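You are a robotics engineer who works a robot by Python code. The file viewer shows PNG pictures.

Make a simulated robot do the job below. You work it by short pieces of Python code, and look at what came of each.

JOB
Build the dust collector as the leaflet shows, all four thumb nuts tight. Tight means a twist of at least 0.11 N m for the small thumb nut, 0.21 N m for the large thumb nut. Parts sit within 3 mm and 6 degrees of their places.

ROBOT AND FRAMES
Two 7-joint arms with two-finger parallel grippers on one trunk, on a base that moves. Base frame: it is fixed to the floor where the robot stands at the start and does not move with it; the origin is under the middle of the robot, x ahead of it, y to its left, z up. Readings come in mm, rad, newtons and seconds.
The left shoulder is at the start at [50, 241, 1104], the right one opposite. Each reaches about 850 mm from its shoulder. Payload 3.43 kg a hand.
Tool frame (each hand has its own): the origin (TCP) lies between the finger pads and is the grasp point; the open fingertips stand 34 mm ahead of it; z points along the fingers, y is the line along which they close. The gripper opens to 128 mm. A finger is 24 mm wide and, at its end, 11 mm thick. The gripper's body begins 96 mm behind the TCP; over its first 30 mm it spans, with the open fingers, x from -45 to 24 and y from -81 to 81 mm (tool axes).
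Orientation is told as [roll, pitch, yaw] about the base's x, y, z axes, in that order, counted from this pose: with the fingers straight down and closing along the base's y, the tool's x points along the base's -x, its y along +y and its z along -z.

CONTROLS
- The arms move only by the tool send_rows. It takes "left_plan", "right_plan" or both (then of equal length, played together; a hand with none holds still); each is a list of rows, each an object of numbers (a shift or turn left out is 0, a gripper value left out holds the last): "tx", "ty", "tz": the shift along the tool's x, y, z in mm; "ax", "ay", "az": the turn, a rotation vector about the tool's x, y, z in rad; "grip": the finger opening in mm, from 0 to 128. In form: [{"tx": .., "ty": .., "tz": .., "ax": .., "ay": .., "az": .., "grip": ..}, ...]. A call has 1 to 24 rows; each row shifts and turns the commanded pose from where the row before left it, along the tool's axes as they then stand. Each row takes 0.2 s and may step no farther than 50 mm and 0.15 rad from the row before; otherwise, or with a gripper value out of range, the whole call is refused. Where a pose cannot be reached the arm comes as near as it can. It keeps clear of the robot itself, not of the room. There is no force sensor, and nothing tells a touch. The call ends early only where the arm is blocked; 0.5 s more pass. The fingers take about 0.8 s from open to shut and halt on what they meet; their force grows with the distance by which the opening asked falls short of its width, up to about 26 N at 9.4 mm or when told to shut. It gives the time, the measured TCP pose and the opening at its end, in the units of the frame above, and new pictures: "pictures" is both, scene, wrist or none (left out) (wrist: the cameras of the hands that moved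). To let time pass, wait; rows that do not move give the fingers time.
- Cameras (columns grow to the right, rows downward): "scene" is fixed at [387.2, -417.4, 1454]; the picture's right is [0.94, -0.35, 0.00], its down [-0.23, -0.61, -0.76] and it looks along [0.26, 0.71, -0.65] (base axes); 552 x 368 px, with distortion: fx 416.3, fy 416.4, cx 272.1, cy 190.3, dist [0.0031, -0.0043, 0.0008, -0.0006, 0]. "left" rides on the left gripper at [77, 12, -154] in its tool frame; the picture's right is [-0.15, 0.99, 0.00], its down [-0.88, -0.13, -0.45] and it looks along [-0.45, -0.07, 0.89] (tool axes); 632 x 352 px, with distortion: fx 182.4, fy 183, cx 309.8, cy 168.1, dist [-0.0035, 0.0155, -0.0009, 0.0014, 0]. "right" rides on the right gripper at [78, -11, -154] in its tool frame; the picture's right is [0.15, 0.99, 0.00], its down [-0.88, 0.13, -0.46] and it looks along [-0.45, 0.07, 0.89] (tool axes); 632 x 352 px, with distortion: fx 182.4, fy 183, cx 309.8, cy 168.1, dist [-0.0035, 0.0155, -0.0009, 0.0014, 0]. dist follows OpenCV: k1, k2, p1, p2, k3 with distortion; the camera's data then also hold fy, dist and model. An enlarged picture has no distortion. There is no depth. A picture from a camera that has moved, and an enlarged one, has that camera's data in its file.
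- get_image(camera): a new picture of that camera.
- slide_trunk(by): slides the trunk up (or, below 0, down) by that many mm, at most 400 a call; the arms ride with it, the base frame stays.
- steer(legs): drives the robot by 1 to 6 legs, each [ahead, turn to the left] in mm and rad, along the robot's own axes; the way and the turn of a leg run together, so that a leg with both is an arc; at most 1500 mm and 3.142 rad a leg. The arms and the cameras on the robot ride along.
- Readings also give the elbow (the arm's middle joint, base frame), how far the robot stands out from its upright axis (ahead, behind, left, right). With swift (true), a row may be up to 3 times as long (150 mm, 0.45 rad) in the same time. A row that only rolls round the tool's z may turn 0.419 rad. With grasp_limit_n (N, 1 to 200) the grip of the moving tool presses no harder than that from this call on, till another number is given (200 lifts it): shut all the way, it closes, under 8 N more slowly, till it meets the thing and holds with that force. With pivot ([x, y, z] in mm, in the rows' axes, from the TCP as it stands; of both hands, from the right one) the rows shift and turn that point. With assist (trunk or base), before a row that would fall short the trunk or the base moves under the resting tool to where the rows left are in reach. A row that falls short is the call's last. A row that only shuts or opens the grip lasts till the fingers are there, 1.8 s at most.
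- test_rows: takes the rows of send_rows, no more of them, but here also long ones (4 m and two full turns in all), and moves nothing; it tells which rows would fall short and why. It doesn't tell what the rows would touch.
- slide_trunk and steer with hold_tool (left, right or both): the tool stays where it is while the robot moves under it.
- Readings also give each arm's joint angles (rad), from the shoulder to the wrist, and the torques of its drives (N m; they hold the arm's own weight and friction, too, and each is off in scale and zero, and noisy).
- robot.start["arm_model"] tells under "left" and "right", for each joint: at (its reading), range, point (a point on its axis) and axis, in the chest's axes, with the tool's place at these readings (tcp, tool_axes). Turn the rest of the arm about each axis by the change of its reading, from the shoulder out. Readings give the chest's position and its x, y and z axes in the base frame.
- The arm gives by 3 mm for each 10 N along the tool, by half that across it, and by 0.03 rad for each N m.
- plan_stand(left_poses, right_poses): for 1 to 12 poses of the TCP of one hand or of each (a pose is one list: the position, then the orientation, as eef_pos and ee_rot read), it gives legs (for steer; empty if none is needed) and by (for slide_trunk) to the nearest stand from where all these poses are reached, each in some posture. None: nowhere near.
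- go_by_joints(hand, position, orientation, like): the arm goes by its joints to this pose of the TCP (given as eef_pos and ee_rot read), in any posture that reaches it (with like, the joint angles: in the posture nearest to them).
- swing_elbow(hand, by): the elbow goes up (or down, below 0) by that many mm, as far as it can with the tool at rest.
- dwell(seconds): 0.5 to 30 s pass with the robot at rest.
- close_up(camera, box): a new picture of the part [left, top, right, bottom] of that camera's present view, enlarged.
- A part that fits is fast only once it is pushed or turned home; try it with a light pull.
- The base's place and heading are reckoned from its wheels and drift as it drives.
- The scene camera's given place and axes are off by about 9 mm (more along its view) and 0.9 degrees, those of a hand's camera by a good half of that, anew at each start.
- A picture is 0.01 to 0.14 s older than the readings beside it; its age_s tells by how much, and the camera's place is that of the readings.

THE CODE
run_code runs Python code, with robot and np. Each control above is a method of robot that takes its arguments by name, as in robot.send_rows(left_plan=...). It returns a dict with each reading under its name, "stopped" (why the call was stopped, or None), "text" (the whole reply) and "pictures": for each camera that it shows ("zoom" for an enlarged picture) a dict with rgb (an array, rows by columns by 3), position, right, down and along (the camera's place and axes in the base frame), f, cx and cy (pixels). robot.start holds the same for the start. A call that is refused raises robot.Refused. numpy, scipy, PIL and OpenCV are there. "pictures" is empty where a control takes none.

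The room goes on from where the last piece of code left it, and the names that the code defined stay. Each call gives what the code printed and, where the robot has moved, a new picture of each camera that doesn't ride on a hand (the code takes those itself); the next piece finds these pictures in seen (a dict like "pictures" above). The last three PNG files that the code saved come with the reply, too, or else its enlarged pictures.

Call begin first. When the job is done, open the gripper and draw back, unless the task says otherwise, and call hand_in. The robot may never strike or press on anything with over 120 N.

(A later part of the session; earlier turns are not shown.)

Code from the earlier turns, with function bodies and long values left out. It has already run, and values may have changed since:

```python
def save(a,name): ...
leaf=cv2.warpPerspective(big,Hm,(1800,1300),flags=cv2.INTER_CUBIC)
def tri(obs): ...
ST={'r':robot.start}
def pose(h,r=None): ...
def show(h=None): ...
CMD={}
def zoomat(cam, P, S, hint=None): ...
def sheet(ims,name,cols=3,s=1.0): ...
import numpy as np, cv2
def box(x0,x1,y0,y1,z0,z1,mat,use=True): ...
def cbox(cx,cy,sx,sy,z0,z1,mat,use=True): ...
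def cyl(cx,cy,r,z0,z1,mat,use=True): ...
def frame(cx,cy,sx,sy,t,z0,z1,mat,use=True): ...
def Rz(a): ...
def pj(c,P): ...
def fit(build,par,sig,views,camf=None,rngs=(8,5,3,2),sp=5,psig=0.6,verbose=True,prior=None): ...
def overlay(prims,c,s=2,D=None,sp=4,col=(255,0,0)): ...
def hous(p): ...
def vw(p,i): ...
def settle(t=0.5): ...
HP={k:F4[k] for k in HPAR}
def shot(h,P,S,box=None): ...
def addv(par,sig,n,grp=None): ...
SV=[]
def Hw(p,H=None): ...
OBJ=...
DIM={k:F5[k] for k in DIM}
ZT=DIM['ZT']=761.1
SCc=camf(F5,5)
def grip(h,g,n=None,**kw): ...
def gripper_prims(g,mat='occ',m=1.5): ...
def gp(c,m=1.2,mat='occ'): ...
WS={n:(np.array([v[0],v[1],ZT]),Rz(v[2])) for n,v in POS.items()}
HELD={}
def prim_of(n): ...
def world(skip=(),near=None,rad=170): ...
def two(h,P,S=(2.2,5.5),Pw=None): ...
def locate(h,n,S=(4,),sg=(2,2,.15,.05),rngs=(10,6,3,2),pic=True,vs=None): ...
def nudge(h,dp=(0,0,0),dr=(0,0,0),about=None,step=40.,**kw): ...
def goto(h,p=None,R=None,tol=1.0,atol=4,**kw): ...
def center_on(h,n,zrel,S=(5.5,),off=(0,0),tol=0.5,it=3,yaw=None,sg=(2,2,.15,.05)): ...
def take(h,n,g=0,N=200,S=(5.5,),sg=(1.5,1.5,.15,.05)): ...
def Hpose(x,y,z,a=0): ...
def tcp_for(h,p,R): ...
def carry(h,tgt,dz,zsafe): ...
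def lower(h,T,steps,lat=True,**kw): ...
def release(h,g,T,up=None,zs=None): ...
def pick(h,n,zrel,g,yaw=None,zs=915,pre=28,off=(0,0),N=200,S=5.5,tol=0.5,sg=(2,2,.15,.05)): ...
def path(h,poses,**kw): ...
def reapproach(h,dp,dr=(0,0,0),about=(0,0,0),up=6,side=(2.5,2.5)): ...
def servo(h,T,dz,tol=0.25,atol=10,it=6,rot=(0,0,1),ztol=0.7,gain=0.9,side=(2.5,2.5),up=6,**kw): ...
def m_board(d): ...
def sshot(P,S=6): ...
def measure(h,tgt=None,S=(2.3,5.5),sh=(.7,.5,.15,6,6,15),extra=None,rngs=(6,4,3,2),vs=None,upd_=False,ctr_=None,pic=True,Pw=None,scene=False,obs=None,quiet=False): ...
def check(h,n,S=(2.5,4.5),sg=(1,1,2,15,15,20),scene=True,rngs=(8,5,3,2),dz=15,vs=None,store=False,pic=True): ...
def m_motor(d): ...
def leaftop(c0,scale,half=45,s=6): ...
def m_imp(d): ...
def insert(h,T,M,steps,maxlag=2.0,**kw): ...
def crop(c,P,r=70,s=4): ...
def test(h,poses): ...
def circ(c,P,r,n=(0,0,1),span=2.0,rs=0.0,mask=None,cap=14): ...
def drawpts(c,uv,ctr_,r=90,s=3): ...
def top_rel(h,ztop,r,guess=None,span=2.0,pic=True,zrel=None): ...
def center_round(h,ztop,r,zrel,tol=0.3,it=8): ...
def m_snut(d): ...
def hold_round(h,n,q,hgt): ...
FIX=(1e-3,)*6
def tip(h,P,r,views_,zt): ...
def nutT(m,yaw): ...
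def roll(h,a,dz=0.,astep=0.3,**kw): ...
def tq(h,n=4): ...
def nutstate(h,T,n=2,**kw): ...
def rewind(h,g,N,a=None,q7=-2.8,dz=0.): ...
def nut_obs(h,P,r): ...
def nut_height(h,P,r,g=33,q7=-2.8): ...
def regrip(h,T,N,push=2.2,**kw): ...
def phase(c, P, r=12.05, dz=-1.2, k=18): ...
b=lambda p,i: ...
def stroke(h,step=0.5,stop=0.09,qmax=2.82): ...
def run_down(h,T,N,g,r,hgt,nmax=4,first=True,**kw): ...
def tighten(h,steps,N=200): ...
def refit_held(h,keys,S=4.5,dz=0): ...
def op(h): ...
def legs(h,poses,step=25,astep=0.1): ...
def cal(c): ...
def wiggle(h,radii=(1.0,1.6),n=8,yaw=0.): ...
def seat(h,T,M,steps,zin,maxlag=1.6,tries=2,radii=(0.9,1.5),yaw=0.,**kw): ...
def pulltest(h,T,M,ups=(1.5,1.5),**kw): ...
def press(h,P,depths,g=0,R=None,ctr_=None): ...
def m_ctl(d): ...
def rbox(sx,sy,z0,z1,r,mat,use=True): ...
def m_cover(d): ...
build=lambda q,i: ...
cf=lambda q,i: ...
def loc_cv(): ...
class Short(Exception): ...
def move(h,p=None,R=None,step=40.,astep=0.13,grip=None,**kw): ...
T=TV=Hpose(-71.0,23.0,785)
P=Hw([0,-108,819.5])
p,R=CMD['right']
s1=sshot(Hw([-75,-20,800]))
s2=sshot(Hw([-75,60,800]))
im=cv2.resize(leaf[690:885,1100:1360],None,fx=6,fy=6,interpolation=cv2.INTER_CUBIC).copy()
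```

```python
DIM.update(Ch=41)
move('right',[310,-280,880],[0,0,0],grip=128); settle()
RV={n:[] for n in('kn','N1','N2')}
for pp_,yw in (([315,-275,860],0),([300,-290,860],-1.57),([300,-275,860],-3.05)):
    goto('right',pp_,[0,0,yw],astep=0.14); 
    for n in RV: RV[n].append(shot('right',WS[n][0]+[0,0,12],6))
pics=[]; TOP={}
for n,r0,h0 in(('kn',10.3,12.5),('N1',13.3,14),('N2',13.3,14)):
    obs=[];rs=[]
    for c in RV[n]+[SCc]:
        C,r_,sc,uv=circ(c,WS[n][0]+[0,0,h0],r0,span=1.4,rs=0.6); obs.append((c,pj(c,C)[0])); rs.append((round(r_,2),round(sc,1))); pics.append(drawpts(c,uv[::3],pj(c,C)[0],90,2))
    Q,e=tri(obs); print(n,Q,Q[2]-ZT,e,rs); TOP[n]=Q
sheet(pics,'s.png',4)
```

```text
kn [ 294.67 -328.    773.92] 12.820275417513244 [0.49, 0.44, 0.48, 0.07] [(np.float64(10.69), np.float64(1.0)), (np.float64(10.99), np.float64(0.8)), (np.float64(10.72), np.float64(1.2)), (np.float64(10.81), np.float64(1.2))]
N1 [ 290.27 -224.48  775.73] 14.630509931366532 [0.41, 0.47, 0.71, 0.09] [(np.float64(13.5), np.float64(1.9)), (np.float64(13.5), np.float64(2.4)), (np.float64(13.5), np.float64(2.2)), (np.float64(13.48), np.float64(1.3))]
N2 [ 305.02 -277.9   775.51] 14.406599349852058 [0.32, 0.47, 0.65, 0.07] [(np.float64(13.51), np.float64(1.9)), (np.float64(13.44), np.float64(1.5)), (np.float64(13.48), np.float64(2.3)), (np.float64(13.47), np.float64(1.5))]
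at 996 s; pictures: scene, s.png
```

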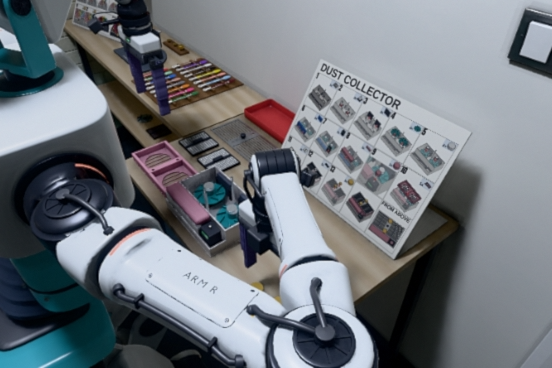

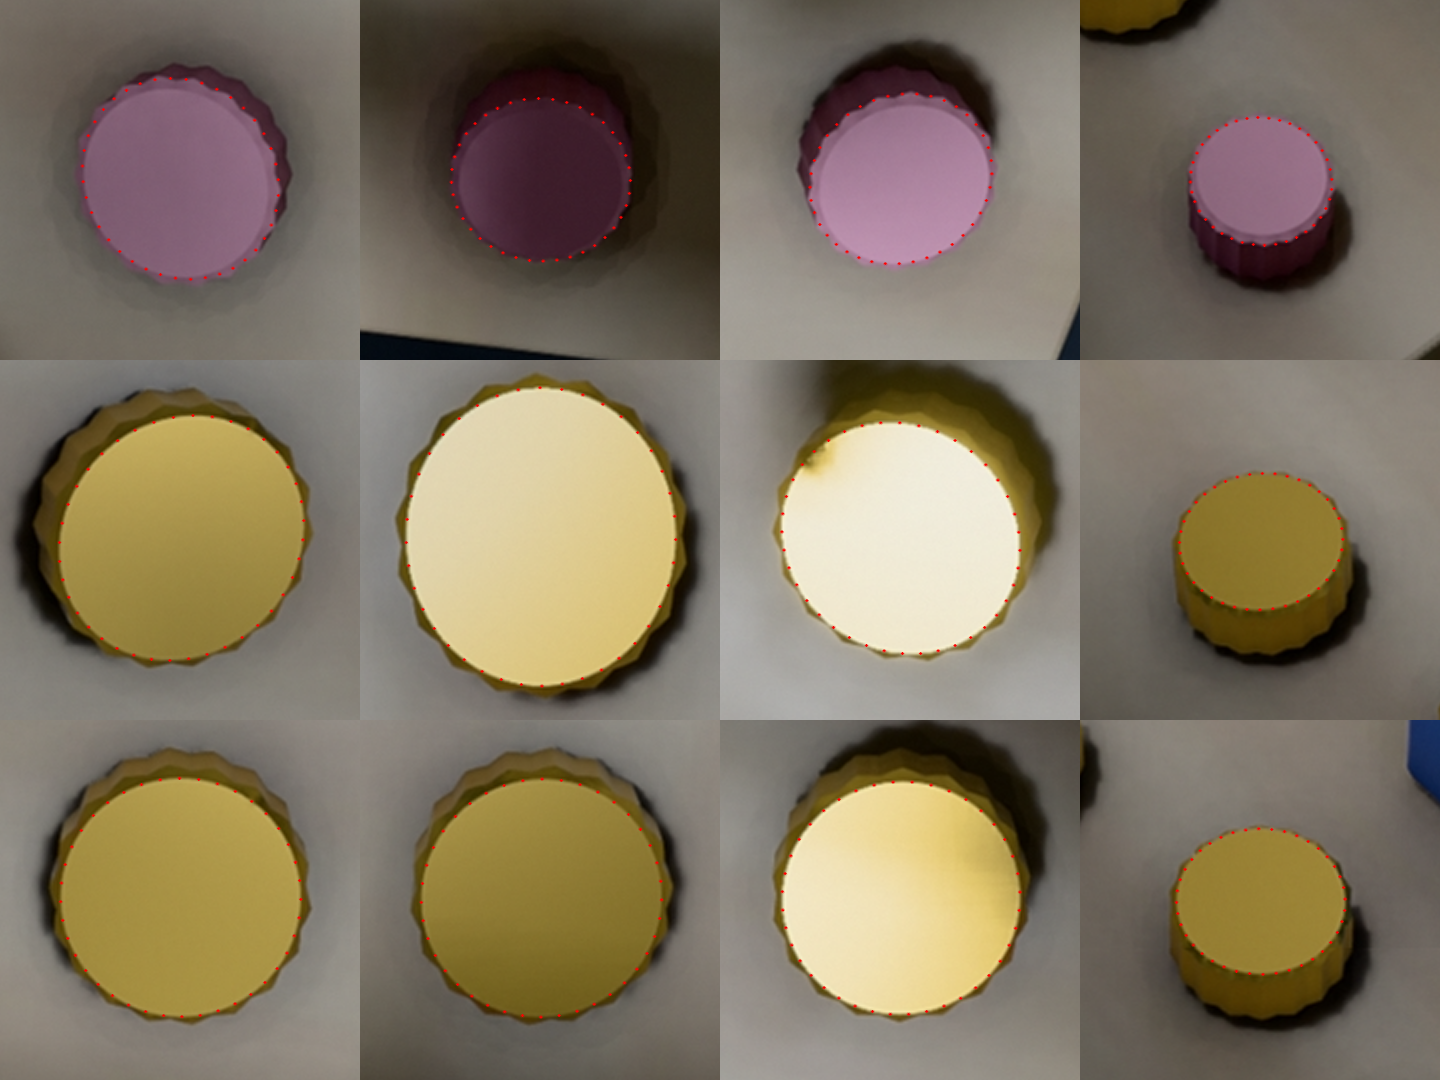

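```python
DIM.update(Nh=14.5,kh=12.8)
OBJ['kn']=(lambda d:[cyl(0,0,11.5,0,13.8,'occ',False)],)
for n in('N1','N2'): OBJ[n]=(lambda d:[cyl(0,0,14.8,0,14.5,'occ',False)],)
def pick_round(h,n,r,hgt,zrel,g,yaw,zs=860,tol=0.3):
    p=TOP[n]; move(h,[p[0],p[1],zs],[0,0,yaw],grip=g,astep=0.14); goto(h,[p[0],p[1],ZT+hgt+zrel+18])
    C,c,sc=top_rel(h,ZT+hgt,r,guess=p); print(C,C-c['tp'],sc)
    nudge(h,C+[0,0,zrel]-c['tp'],step=8); settle()
    q=center_round(h,ZT+hgt,r,zrel,tol=tol)
    grip(h,0,200); settle(); C,c,sc=top_rel(h,ZT+hgt,r); q=c['tR'].T@(C-c['tp']); print(q,op(h)); hold_round(h,n,q,hgt)
pick_round('right','kn',10.75,12.8,24.7,36,-1.56,tol=0.5)
nudge('right',[0,0,6],step=3); p,R=CMD['right']
PS=Hw([-71.4,-76,825.3])
ok=legs('right',[([p[0],p[1],820],None),([PS[0],-140,820],None),([PS[0],-140,900],None),([PS[0],PS[1],905],None)])
sheet([zoomat('right',PS,6)['rgb']],'s.png',1)
```

```text
[ 294.98 -328.26  773.9 ] [ -0.21   0.92 -41.61] 1.0078089237213135
top in tool [ 0.44 -0.12 26.06] score 0.83
top in tool [-0.44 -0.46 25.77] score 0.81
top in tool [ 0.31  0.32 24.67] score 0.81
[ 0.25  0.1  24.67] 20.9
at 1012 s; pictures: scene, loc.png, s.png
```

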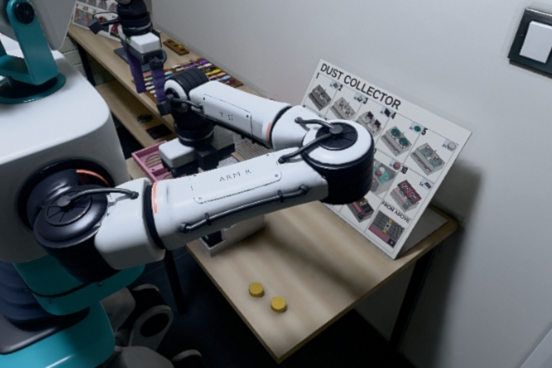

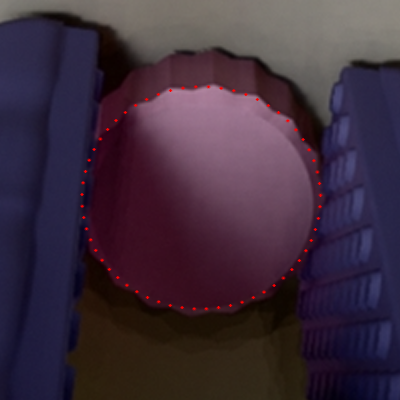

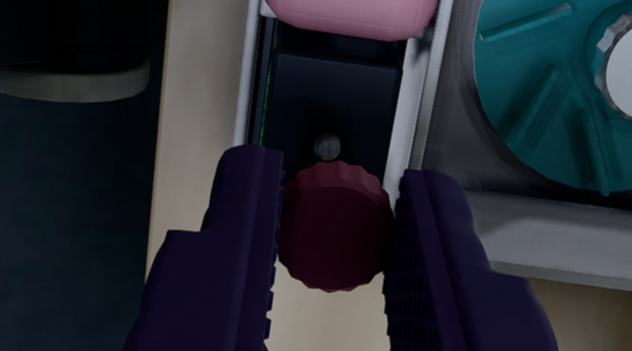

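```python
WS['cv']=(TV[0]+[0,1.1,0.2],TV[1])
Q=tip('right',PS,2.1,[0.0,-3.0,0.9],912); print(Q-PS)
```

```text
med 0.48 d [0.5, 0.9, -0.4, 0.0, -0.1, 0.3] inhand [ 0.25  0.1  37.47] dh [0.0, 0.0, 0.0]
[284.74 -66.88 825.3 ] score 2.06
med 0.53 d [-0.3, 1.6, 0.5, -1.2, 0.8, -0.4] inhand [ 0.25  0.1  37.47] dh [0.0, 0.0, 0.0]
[283.35 -66.84 825.3 ] score 1.65
turning the long way round
med 0.31 d [0.3, -0.6, -0.5, 0.9, -2.2, -0.8] inhand [ 0.25  0.1  37.47] dh [0.0, 0.0, 0.0]
[284.47 -66.9  825.3 ] score 1.58
tip [284.11 -67.   827.02] [0.12, 0.4, 0.37]
[-0.3   0.18  1.72]
at 1030 s; pictures: scene, s.png
```

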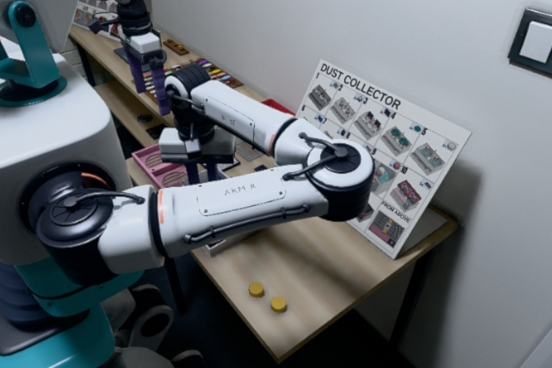

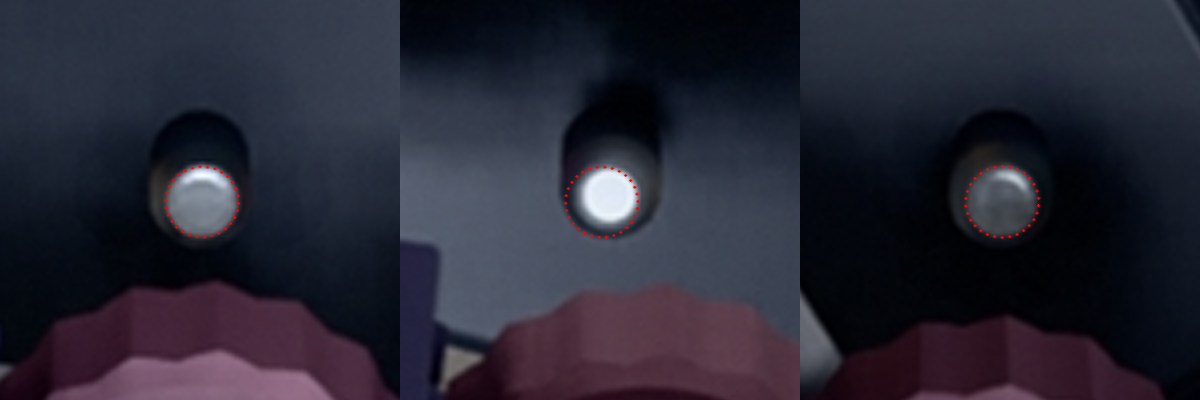

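```python
T=(np.array([284.3,-67.0,816.5]),Rz(-1.555))
tp,tR=tcp_for('right',*T); move('right',tp+[0,0,50],tR,astep=0.14); goto('right',tp+[0,0,20],tR)
kw=dict(S=(2.0,3.5),sh=FIX,ctr_=T[0]+[10,20,0],Pw=T[0]+[40,40,0])
M=servo('right',T,12,tol=0.3,gain=0.6,rot=(1,1,0),atol=9,ztol=0.9,side=(-1.5,-1.5),up=4,it=8,**kw)
if np.abs(M['e'][:2]).max()<0.5: M=seat('right',T,M,[2.5,2,2,2,2,2],8,**kw)
```

```text
med 0.47 d [0.2, 0.5, 0.3, -0.3, 0.0, 2.2] inhand [ 0.25  0.1  37.47] dh [0.0, 0.0, 0.0] OFF [-0.88  0.09 20.66] mm [-2. -1. -0.] mrad
med 0.46 d [0.6, 0.0, -0.3, 0.2, 0.0, 2.8] inhand [ 0.25  0.1  37.47] dh [0.0, 0.0, 0.0] OFF [ 1.13  0.77 11.3 ] mm [-2. -0. -1.] mrad
med 0.46 d [1.0, 0.5, 0.5, -0.6, 0.2, 1.8] inhand [ 0.25  0.1  37.47] dh [0.0, 0.0, 0.0] OFF [ 0.65  0.54 12.18] mm [-1. -1. -0.] mrad
med 0.49 d [-0.4, 0.7, -0.5, -0.1, 0.1, 1.4] inhand [ 0.25  0.1  37.47] dh [0.0, 0.0, 0.0] OFF [-0.8   0.25 12.61] mm [-2.  0. -0.] mrad
med 0.46 d [-0.3, -0.1, -0.1, 0.4, -0.2, 1.9] inhand [ 0.25  0.1  37.47] dh [0.0, 0.0, 0.0] OFF [ 0.15 -0.5  12.1 ] mm [-1. -1. -1.] mrad
med 0.45 d [0.6, -0.3, 0.1, -0.2, -0.9, 2.3] inhand [ 0.25  0.1  37.47] dh [0.0, 0.0, 0.0] OFF [ 0.79  0.1  12.55] mm [-2. -1. -1.] mrad
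med 0.46 d [0.2, 0.1, 0.6, -0.4, -0.1, 1.4] inhand [ 0.25  0.1  37.47] dh [0.0, 0.0, 0.0] OFF [ 0.15  0.52 12.07] mm [-1. -1. -0.] mrad
med 0.46 d [0.1, 0.1, 0.6, -0.4, -0.1, 1.7] inhand [ 0.25  0.1  37.47] dh [0.0, 0.0, 0.0] OFF [-0.06  0.52 12.39] mm [-1. -1. -0.] mrad
med 0.43 d [0.5, 0.1, 0.1, -0.3, 0.1, 1.7] inhand [ 0.25  0.1  37.47] dh [0.0, 0.0, 0.0] OFF [-0.15 -0.   12.44] mm [-2. -1. -0.] mrad
cmd 9.94 lag -0.75 off [-0.08 -0.09  9.19] [-1. -1. -0.] med 0.46 20.8
cmd 7.94 lag 0.44 off [-0.1   0.09  8.38] [-1. -0. -0.] med 0.45 20.8
cmd 5.94 lag -0.50 off [-0.3  -0.03  5.45] [ 2. -3. -0.] med 0.46 20.8
cmd 3.94 lag -0.04 off [-0.17  0.06  3.91] [-1. -1.  0.] med 0.45 20.8
cmd 1.94 lag -0.59 off [ 0.16 -0.14  1.35] [ 0. -1.  1.] med 0.46 20.8
cmd -0.06 lag 1.27 off [0.18 0.07 1.21] [ 0. -2.  0.] med 0.45 20.8
at 1061 s; pictures: scene, loc.png
```

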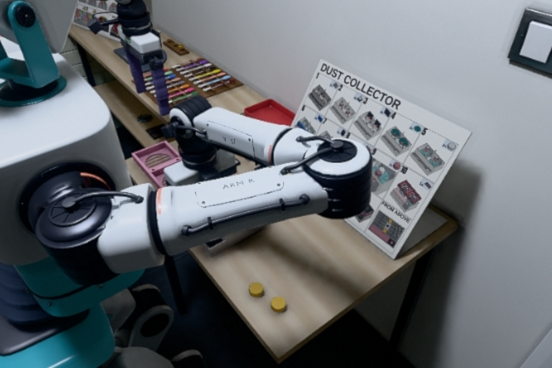

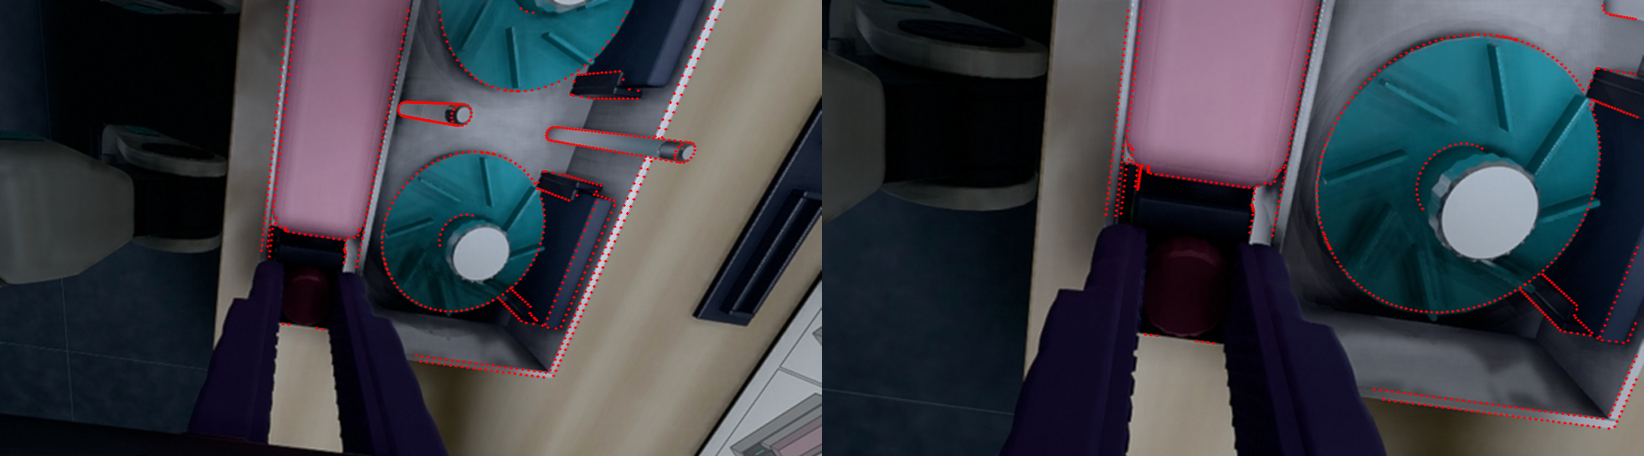

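```python
print(HELD, op('right'))
show('right') if False else None
print(pose('right'), CMD['right'])
M=seat('right',T,M,[2,2,2],8,**kw)
print(M.keys())
```

```text
{'right': ['kn', array([ 0.25,  0.1 , 37.47]), array([[-1.,  0.,  0.],
       [ 0.,  1.,  0.],
       [ 0.,  0., -1.]])]} 20.8
(array([283.9 , -68.07, 854.9 ]), array([[-0.02,  1.  ,  0.  ],
       [ 1.  ,  0.02,  0.  ],
       [ 0.  ,  0.  , -1.  ]])) (array([283.53, -68.63, 852.35]), array([[-0.02,  1.  ,  0.  ],
       [ 1.  ,  0.02,  0.  ],
       [-0.  , -0.  , -1.  ]]))
cmd -0.79 lag 2.04 off [0.13 0.06 1.25] [ 1. -3. -0.] med 0.43 20.8
cmd -2.79 lag 4.01 off [0.18 0.17 1.22] [-1. -3.  0.] med 0.47 20.8
cmd -4.79 lag 6.01 off [0.16 0.17 1.22] [ 1. -6.  1.] med 0.49 20.8
dict_keys(['tp', 'tR', 'vs', 'F', 'raw', 'p', 'R', 'e', 'er', 'lag'])
at 1063 s; pictures: scene, loc.png
```

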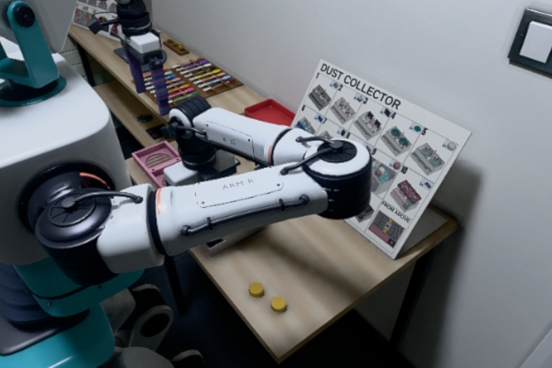

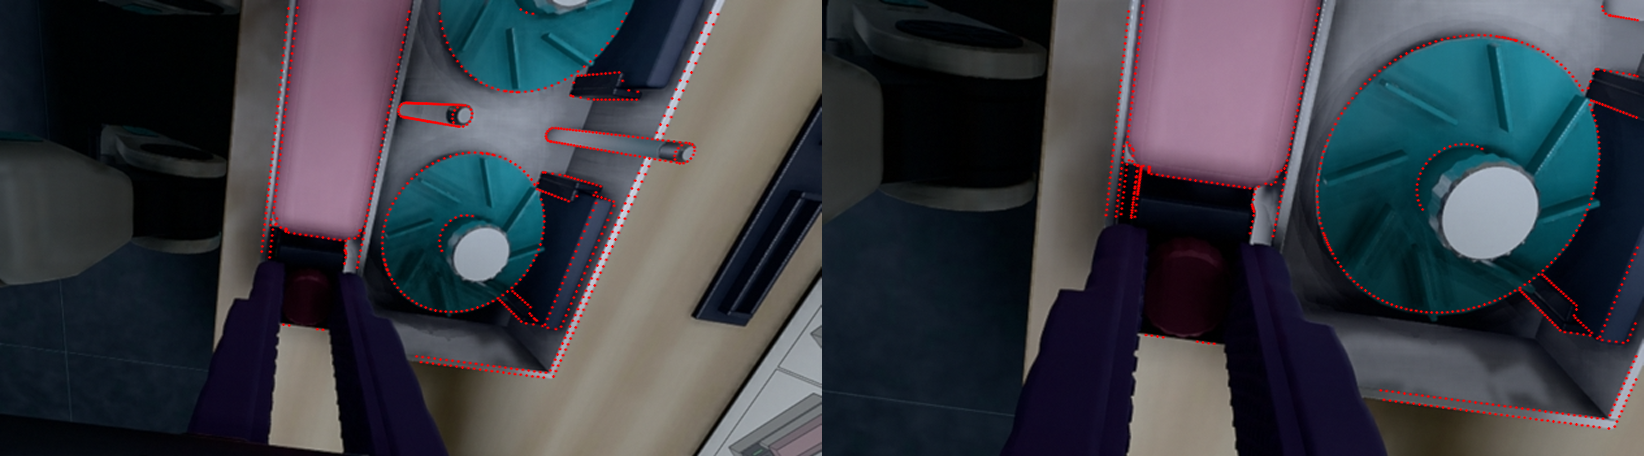

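```python
import inspect
M=pulltest('right',T,M,**kw)
import cv2
cv2.imwrite('leaf_full.png',cv2.cvtColor(leaf,cv2.COLOR_RGB2BGR))
```

```text
pull 0.0 off [0.03 0.5  1.8 ] hand below command by -0.58 d [ 0.9  1.   0.2 -0.6  0.9  0.9]
pull 1.5 off [ 0.14 -0.05  3.78] hand below command by -1.06 d [ 0.2  0.   0.1 -0.1  0.6  1.5]
pull 3.0 off [0.19 0.14 5.33] hand below command by -1.11 d [ 0.5 -0.5 -0.1  0.1  0.3  2.4]
at 1067 s; pictures: scene, loc.png, leaf_full.png
```

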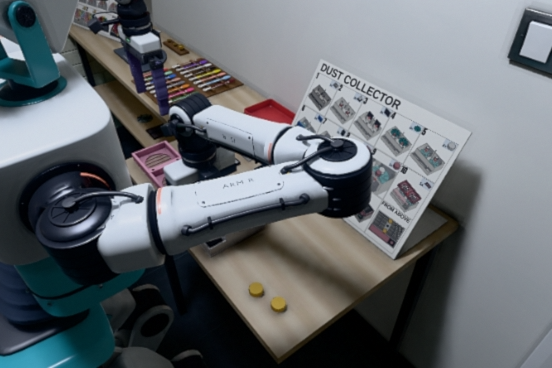

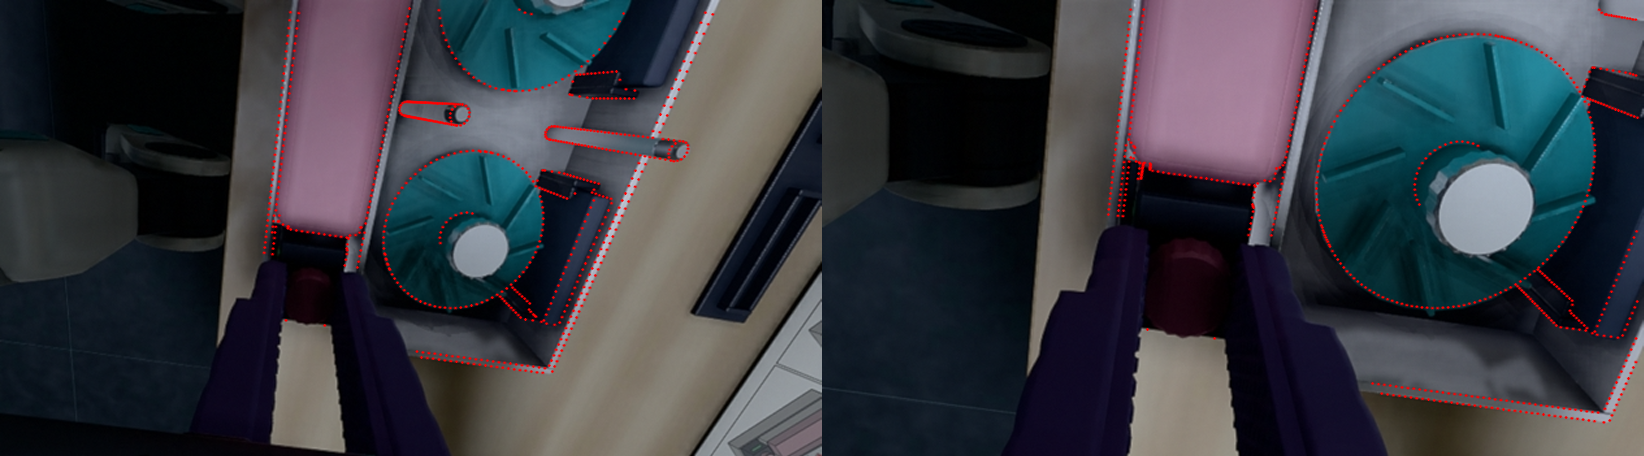

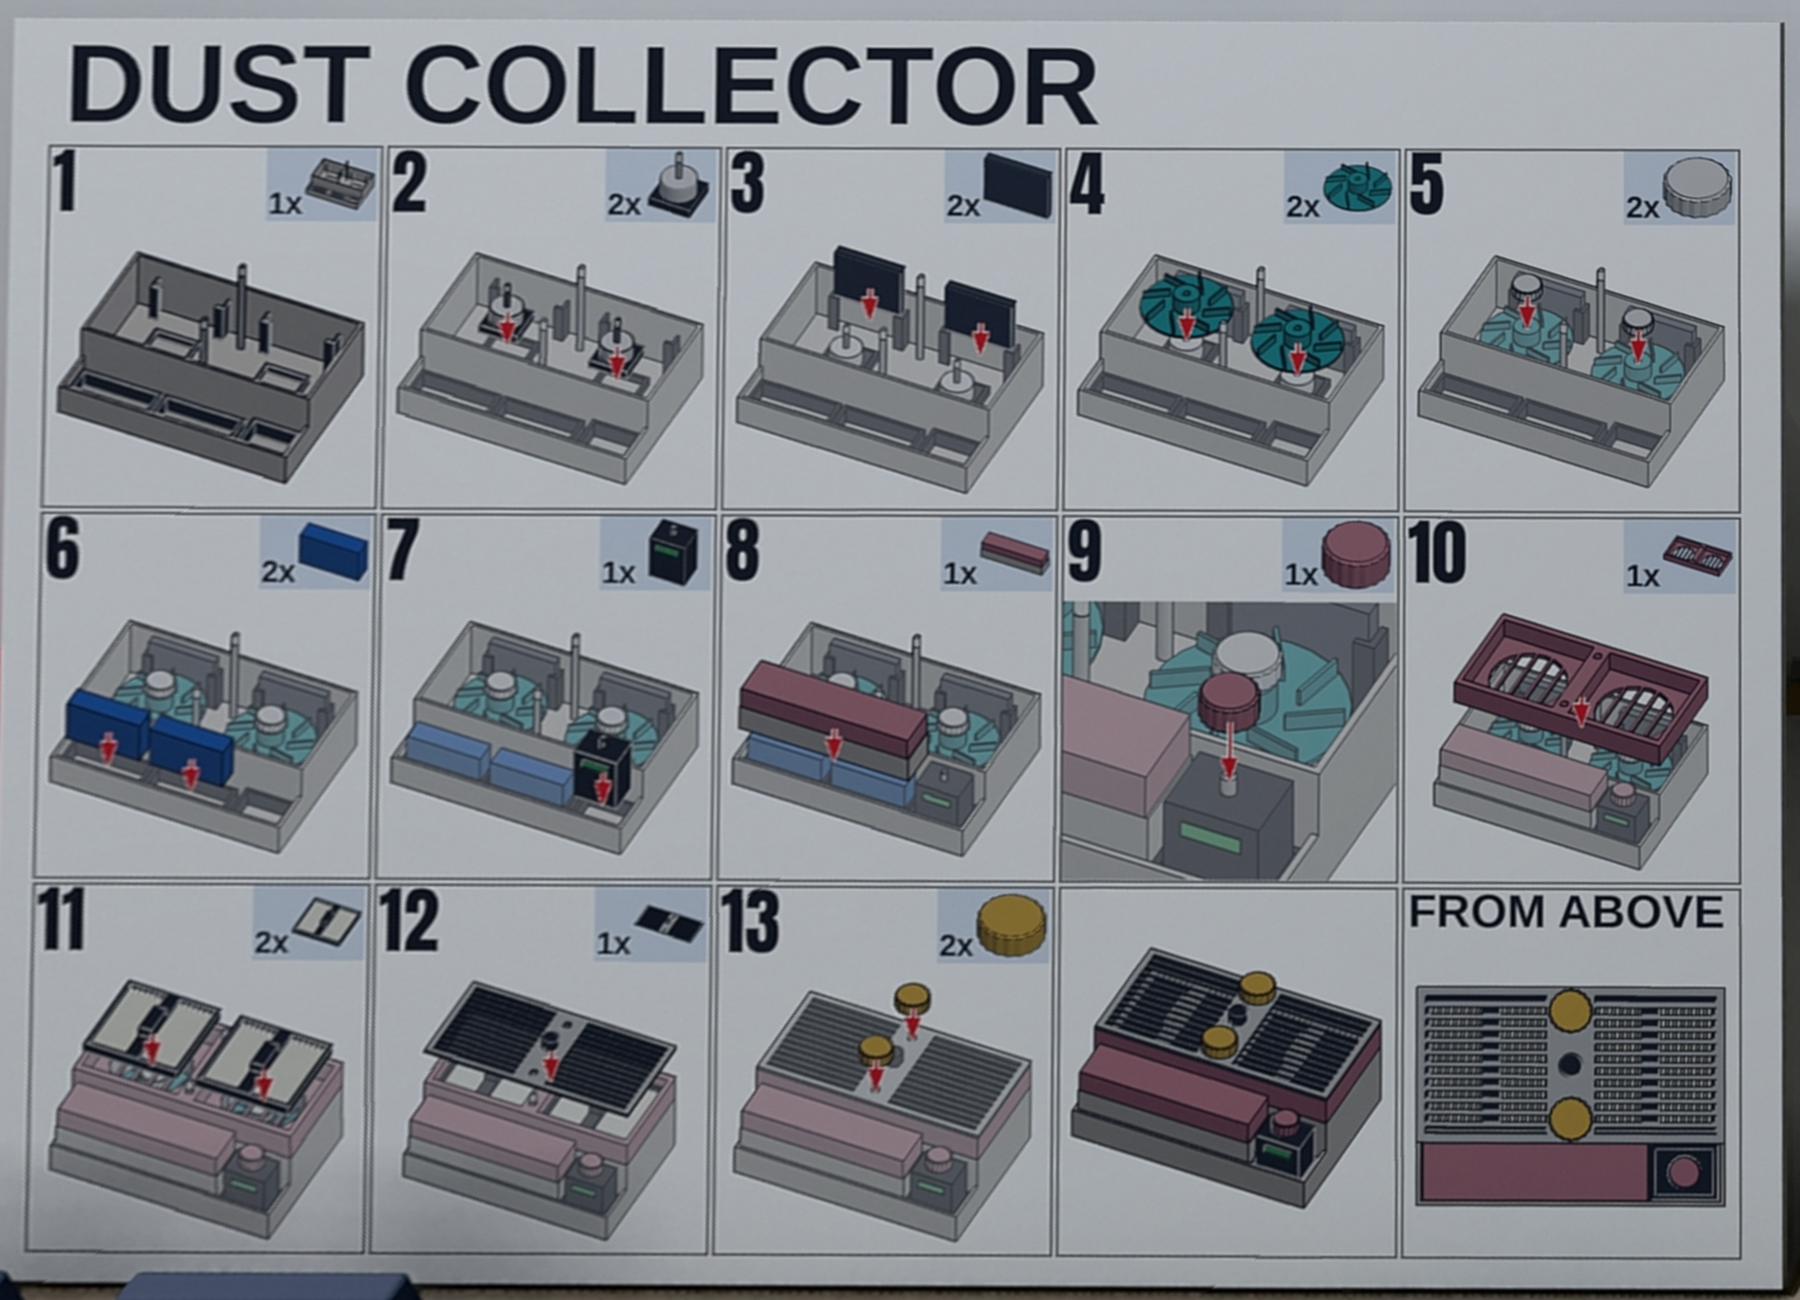

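```python
M=seat('right',T,M,[2,2,2],8,**kw)
release('right',34,(M['p'],T[1]),25,900)
print(DIM.get('kh'),{k:v for k,v in DIM.items() if k[0]=='k'},WS['kn'])
vs=check('right','kn',scene=False)
```

```text
cmd 3.33 lag 0.14 off [-0.17 -0.08  3.47] [ 1. -2. -0.] med 0.46 20.8
cmd 1.33 lag 0.09 off [-0.11  0.02  1.42] [-1. -0. -0.] med 0.49 20.8
cmd -0.67 lag 1.81 off [-0.03  0.03  1.14] [-2. -2.  0.] med 0.47 20.8
12.8 {'kr': np.float64(10.74794088846938), 'kh': 12.8} (array([284.27, -66.97, 817.64]), array([[ 0.02,  1.  ,  0.  ],
       [-1.  ,  0.02,  0.  ],
       [ 0.  ,  0.  ,  1.  ]]))
kn off [0. 0. 0. 0. 0. 0.] sd [ 1.  1.  2. 15. 15. 20.] med 0.53
at 1072 s; pictures: scene, loc.png
```

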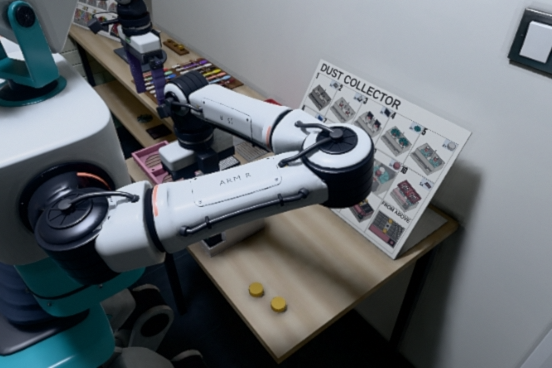

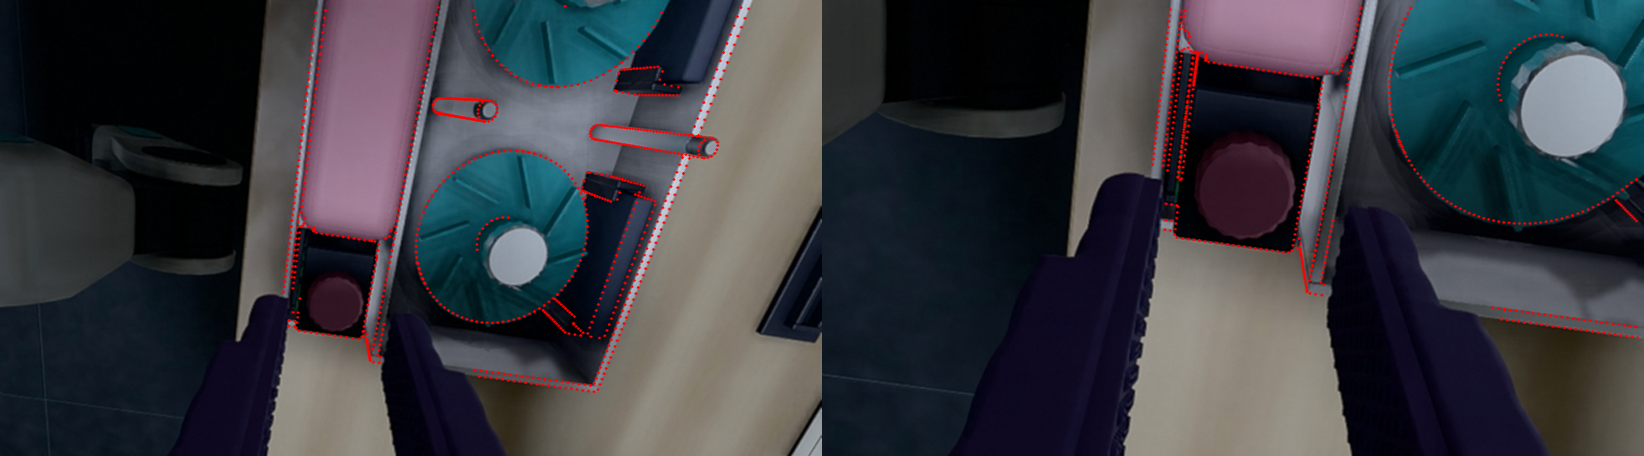

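```python
P=np.array([284.3,-67.0,830.4])
press('right',P,[3,2,2,3,2],0,R=CMD['right'][1],ctr_=P+[10,20,-14])
```

```text
tip cmd 829.37 true 830.71 lag 1.34 xy [ 0.28 -0.04] [8.88, 0.79, 3.2, -0.71]
tip cmd 827.37 true 830.62 lag 3.25 xy [0.34 0.04] [8.11, 0.58, 2.55, -0.82]
tip cmd 825.37 true 830.53 lag 5.16 xy [0.3  0.14] [6.83, 0.54, 1.23, -1.22]
tip cmd 822.37 true 830.38 lag 8.01 xy [0.37 0.18] [4.98, 0.06, -0.43, -1.12]
tip cmd 820.37 true 830.45 lag 10.08 xy [0.18 0.19] [3.89, 0.68, -1.93, -0.79]
at 1081 s; pictures: scene, 2236_zoom.png, 2239_zoom.png, 2242_zoom.png
```

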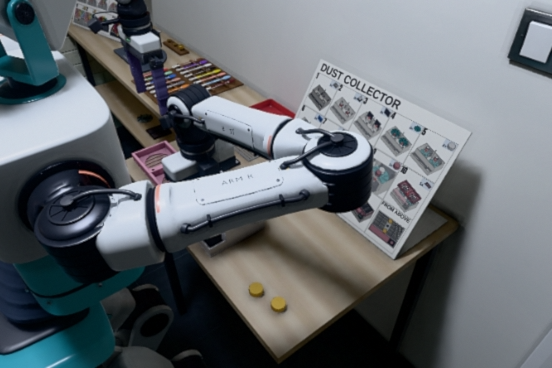

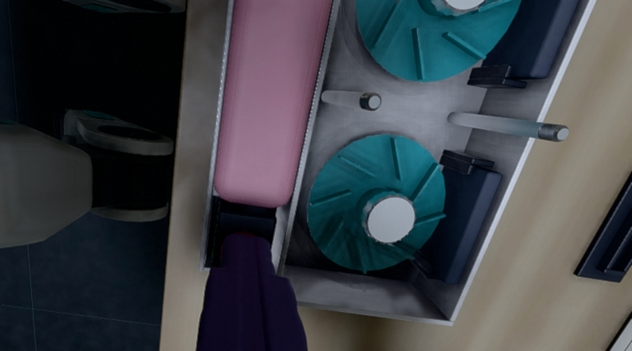

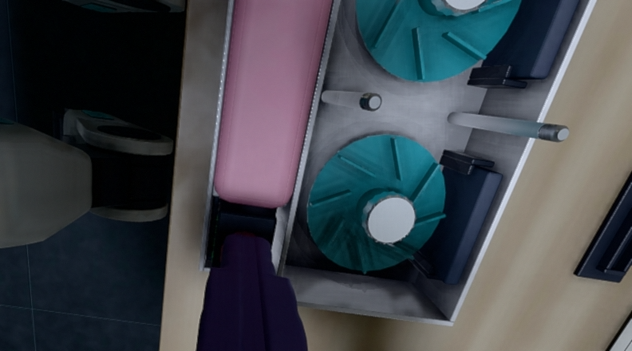

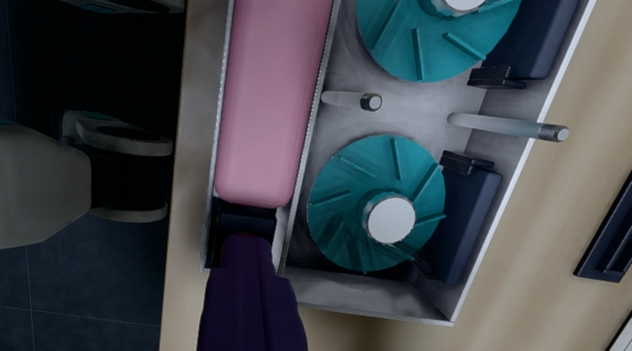

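```python
p,R=CMD['right']; move('right',[p[0],p[1],960])
goto('right',[340,-290,970],[0,0,0],grip=100)
settle()
c=sshot(np.array([284.3,-67,820]))
save(c['rgb'],'a.png')
```

```text
at 1086 s; pictures: scene, a.png
```

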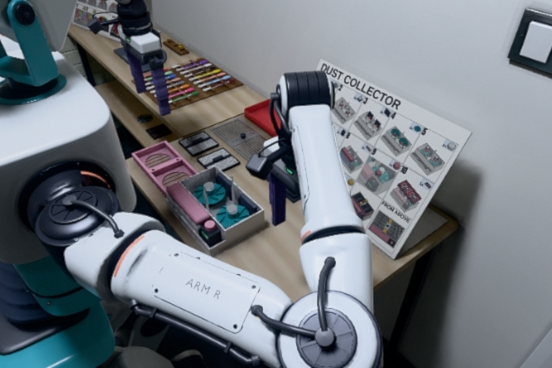

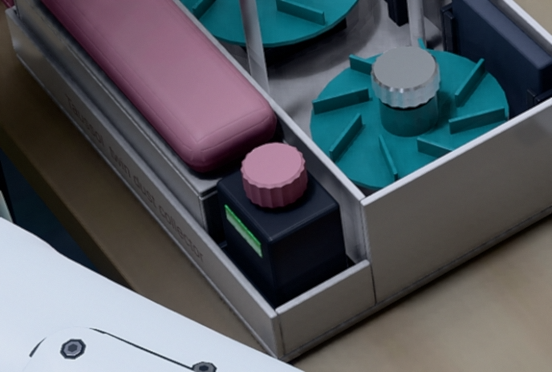

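```python
print(OBJ['tr'][1:], WS['tr'])
print({k:round(float(v),2) for k,v in DIM.items()})
p,R=WS['tr']
goto('left',[p[0],p[1],900],[0,0,0.008],grip=40); settle()
vs=two('left',p+[0,0,15],(1.6,4))
Wd=world(near=p,rad=150)+gp(vs[0])
sheet([overlay(Wd,v,1.4) for v in vs],'a.png',2)
save(np.vstack([cv2.resize(v['rgb'],None,fx=2,fy=2,interpolation=cv2.INTER_CUBIC) for v in vs]),'b.png')
print(ST['r']['left_joint angles'])
```

```text
(322.5, 240, 0.005) (array([321.79, 239.86, 761.1 ]), array([[ 1.  , -0.01,  0.  ],
       [ 0.01,  1.  ,  0.  ],
       [ 0.  ,  0.  ,  1.  ]]))
{'ZT': 761.1, 'mb': 33.16, 'mh': 7.41, 'mr': 13.19, 'mz': 20.92, 'sr': 2.31, 'sz': 45.27, 'ir': 37.73, 'it': 1.86, 'hr': 10.92, 'hz': 15.92, 'ho': 2.74, 'bw': 17.95, 'bl': 64.61, 'bh': 37.45, 'cw': 28.71, 'cl': 36.45, 'ch': 49.29, 'cr': 2.1, 'cz': 58.59, 'nr': 12.2, 'nh': 11.85, 'Nr': 14.01, 'Nh': 14.5, 'kr': 10.75, 'kh': 12.8, 'Bw': 7.82, 'Bl': 58.24, 'Bh': 47.26, 'Cw': 37.31, 'Cl': 151.86, 'Ca': 21.83, 'Cw2': 37.3, 'Cl2': 150.48, 'Ch': 41.0, 'Tw': 103.31, 'Tl': 205.44, 'Tt': 6.61, 'Th': 23.1, 'Tb': 16.05, 'Tf': 3.0, 'To': 3.55, 'Fw': 88.1, 'Fl': 88.12, 'Ft': 3.21, 'Fh': 8.59, 'Fb': 13.59, 'Fhx': 29.06, 'Fhy': 11.37, 'Fz': 17.68, 'Gw': 104.36, 'Gl': 206.53, 'Gh': 1.75, 'Gr': 7.72, 'Gz': 15.2, 'st': 1.51, 'sc': 0.6, 'nt': 11.5, 'Cr': 5.84}
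[2.171, 1.072, -2.096, 2.354, 1.775, -1.395, 1.196]
at 1089 s; pictures: scene, a.png, b.png
```

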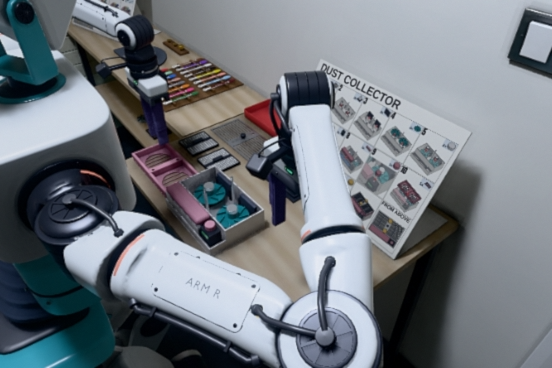

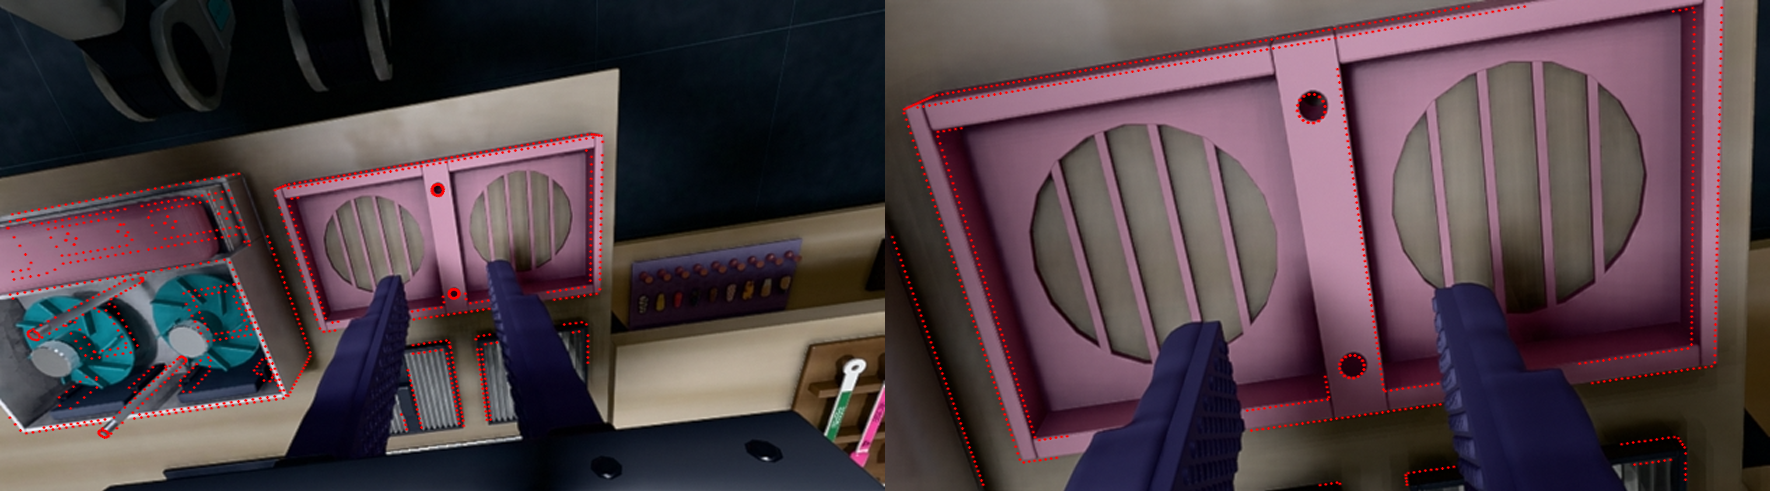

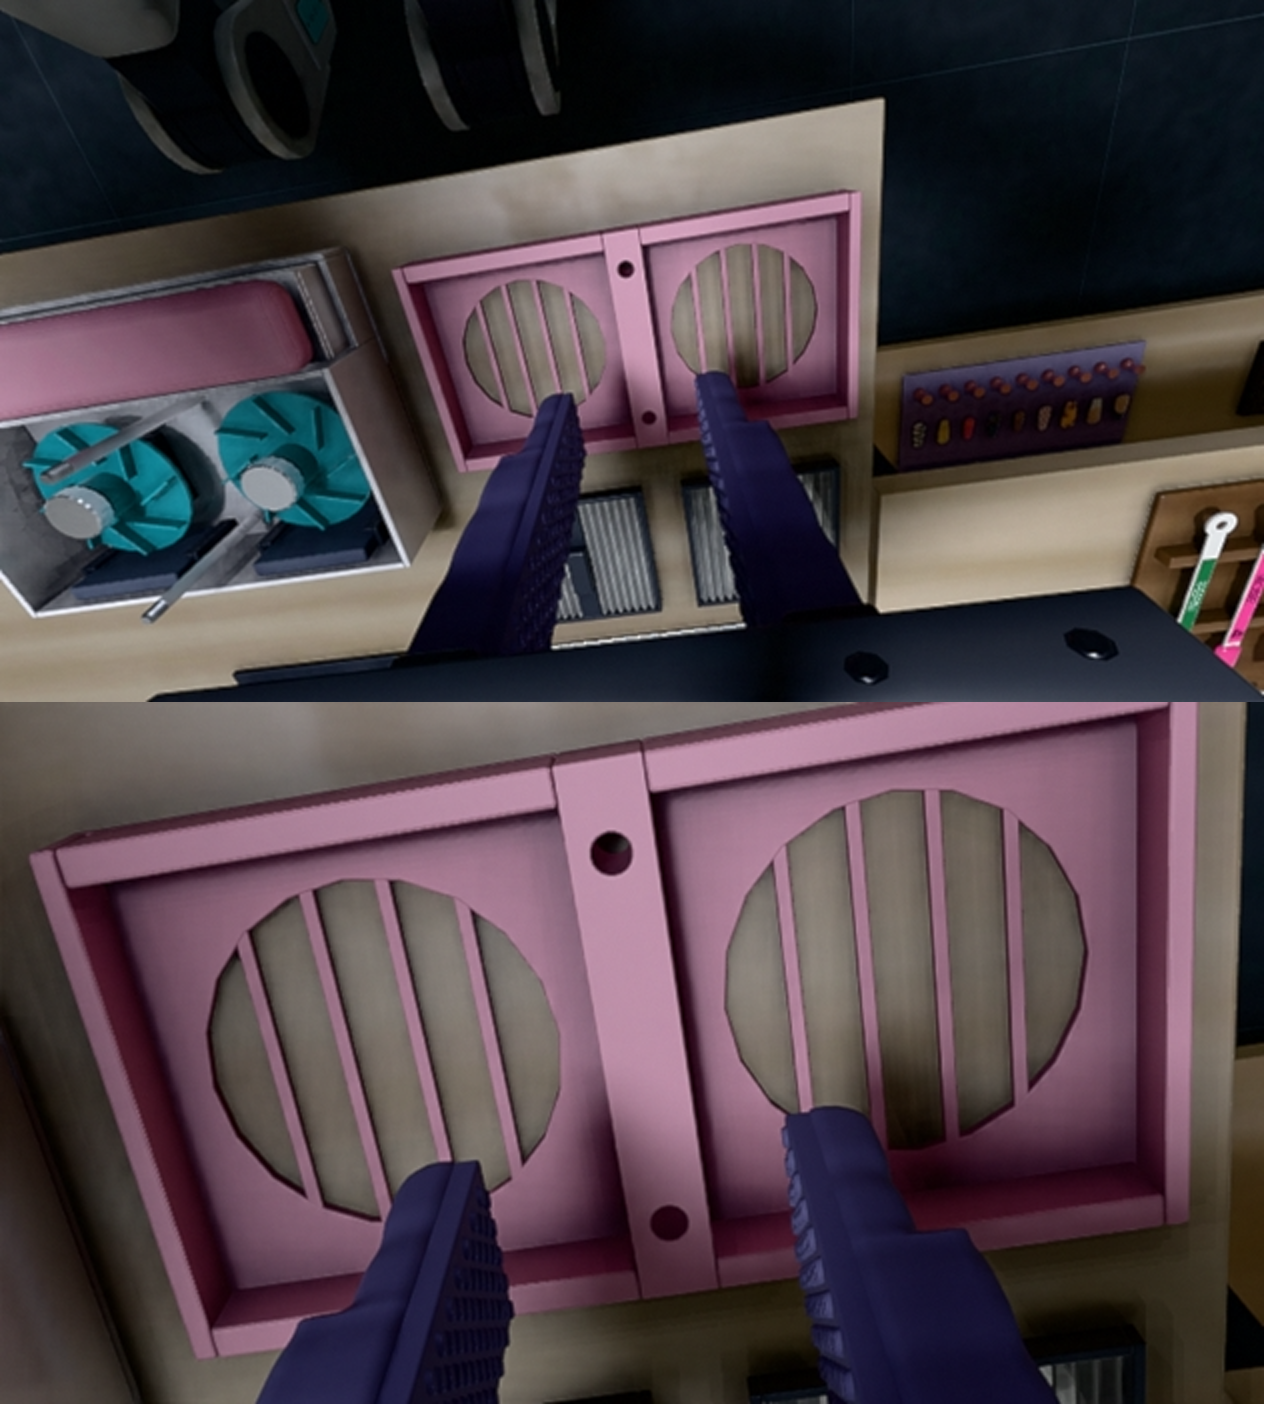

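```python
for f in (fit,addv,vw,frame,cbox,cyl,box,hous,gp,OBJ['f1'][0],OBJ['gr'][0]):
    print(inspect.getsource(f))
print(len(SV),{k:round(float(v),2) for k,v in HP.items()})
TV=[vs[1]]
for (x,y,z,yw) in [(322,240,930,0.8),(350,240,915,0.0),(322,240,930,-0.8)]:
    goto('left',[x,y,z],[0,0,yw]); settle()
    TV.append(shot('left',p+[0,0,15],3.6))
sheet([v['rgb'] for v in TV],'a.png',2)
```

```text
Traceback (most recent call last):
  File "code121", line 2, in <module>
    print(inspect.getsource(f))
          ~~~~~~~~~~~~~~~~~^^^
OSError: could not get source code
at 1089 s; pictures: none, as the robot has not moved
```

```python
print(len(SV),{k:round(float(v),2) for k,v in HP.items()})
TV=[vs[1]]
for (x,y,z,yw) in [(322,240,930,0.8),(350,240,915,0.0),(322,240,930,-0.8)]:
    goto('left',[x,y,z],[0,0,yw]); settle()
    TV.append(shot('left',p+[0,0,15],3.6))
sheet([v['rgb'] for v in TV],'a.png',2)
```

```text
9 {'hx': 354.61, 'hy': 9.93, 'ha': 0.02, 'zt': 761.1, 'zf': 767.67, 'X': 103.71, 'Y': 205.46, 't': 2.74, 'zr': 819.55, 'xb': -93.74, 'zl': 789.4, 'mx': 0.0, 'my': 50.0, 'ms': 40.6, 'ft': 2.85, 'zm': 773.05, 'px': 36.0, 'p0': 0.0, 'pr': 2.95, 'zp': 855.22, 'gy': 50.0, 'gw': 61.35, 'gx0': 37.33, 'gx1': 48.54, 'gx2': 39.06, 'gt': 2.56, 'gl': 5.41, 'zg': 801.85, 'by1': 62.5, 'by2': -12.5, 'bx': -71.4, 'bsx': 26.81, 'bsy': 72.6, 'ft2': 2.94, 'zb': 781.17, 'pad': 19.9, 'pw': 7.88, 'zpad': 767.9, 'cx': -71.4, 'cy': -76.0, 'csx': 36.83, 'csy': 44.74, 'zc': 781.17}
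at 1099 s; pictures: scene, a.png
```

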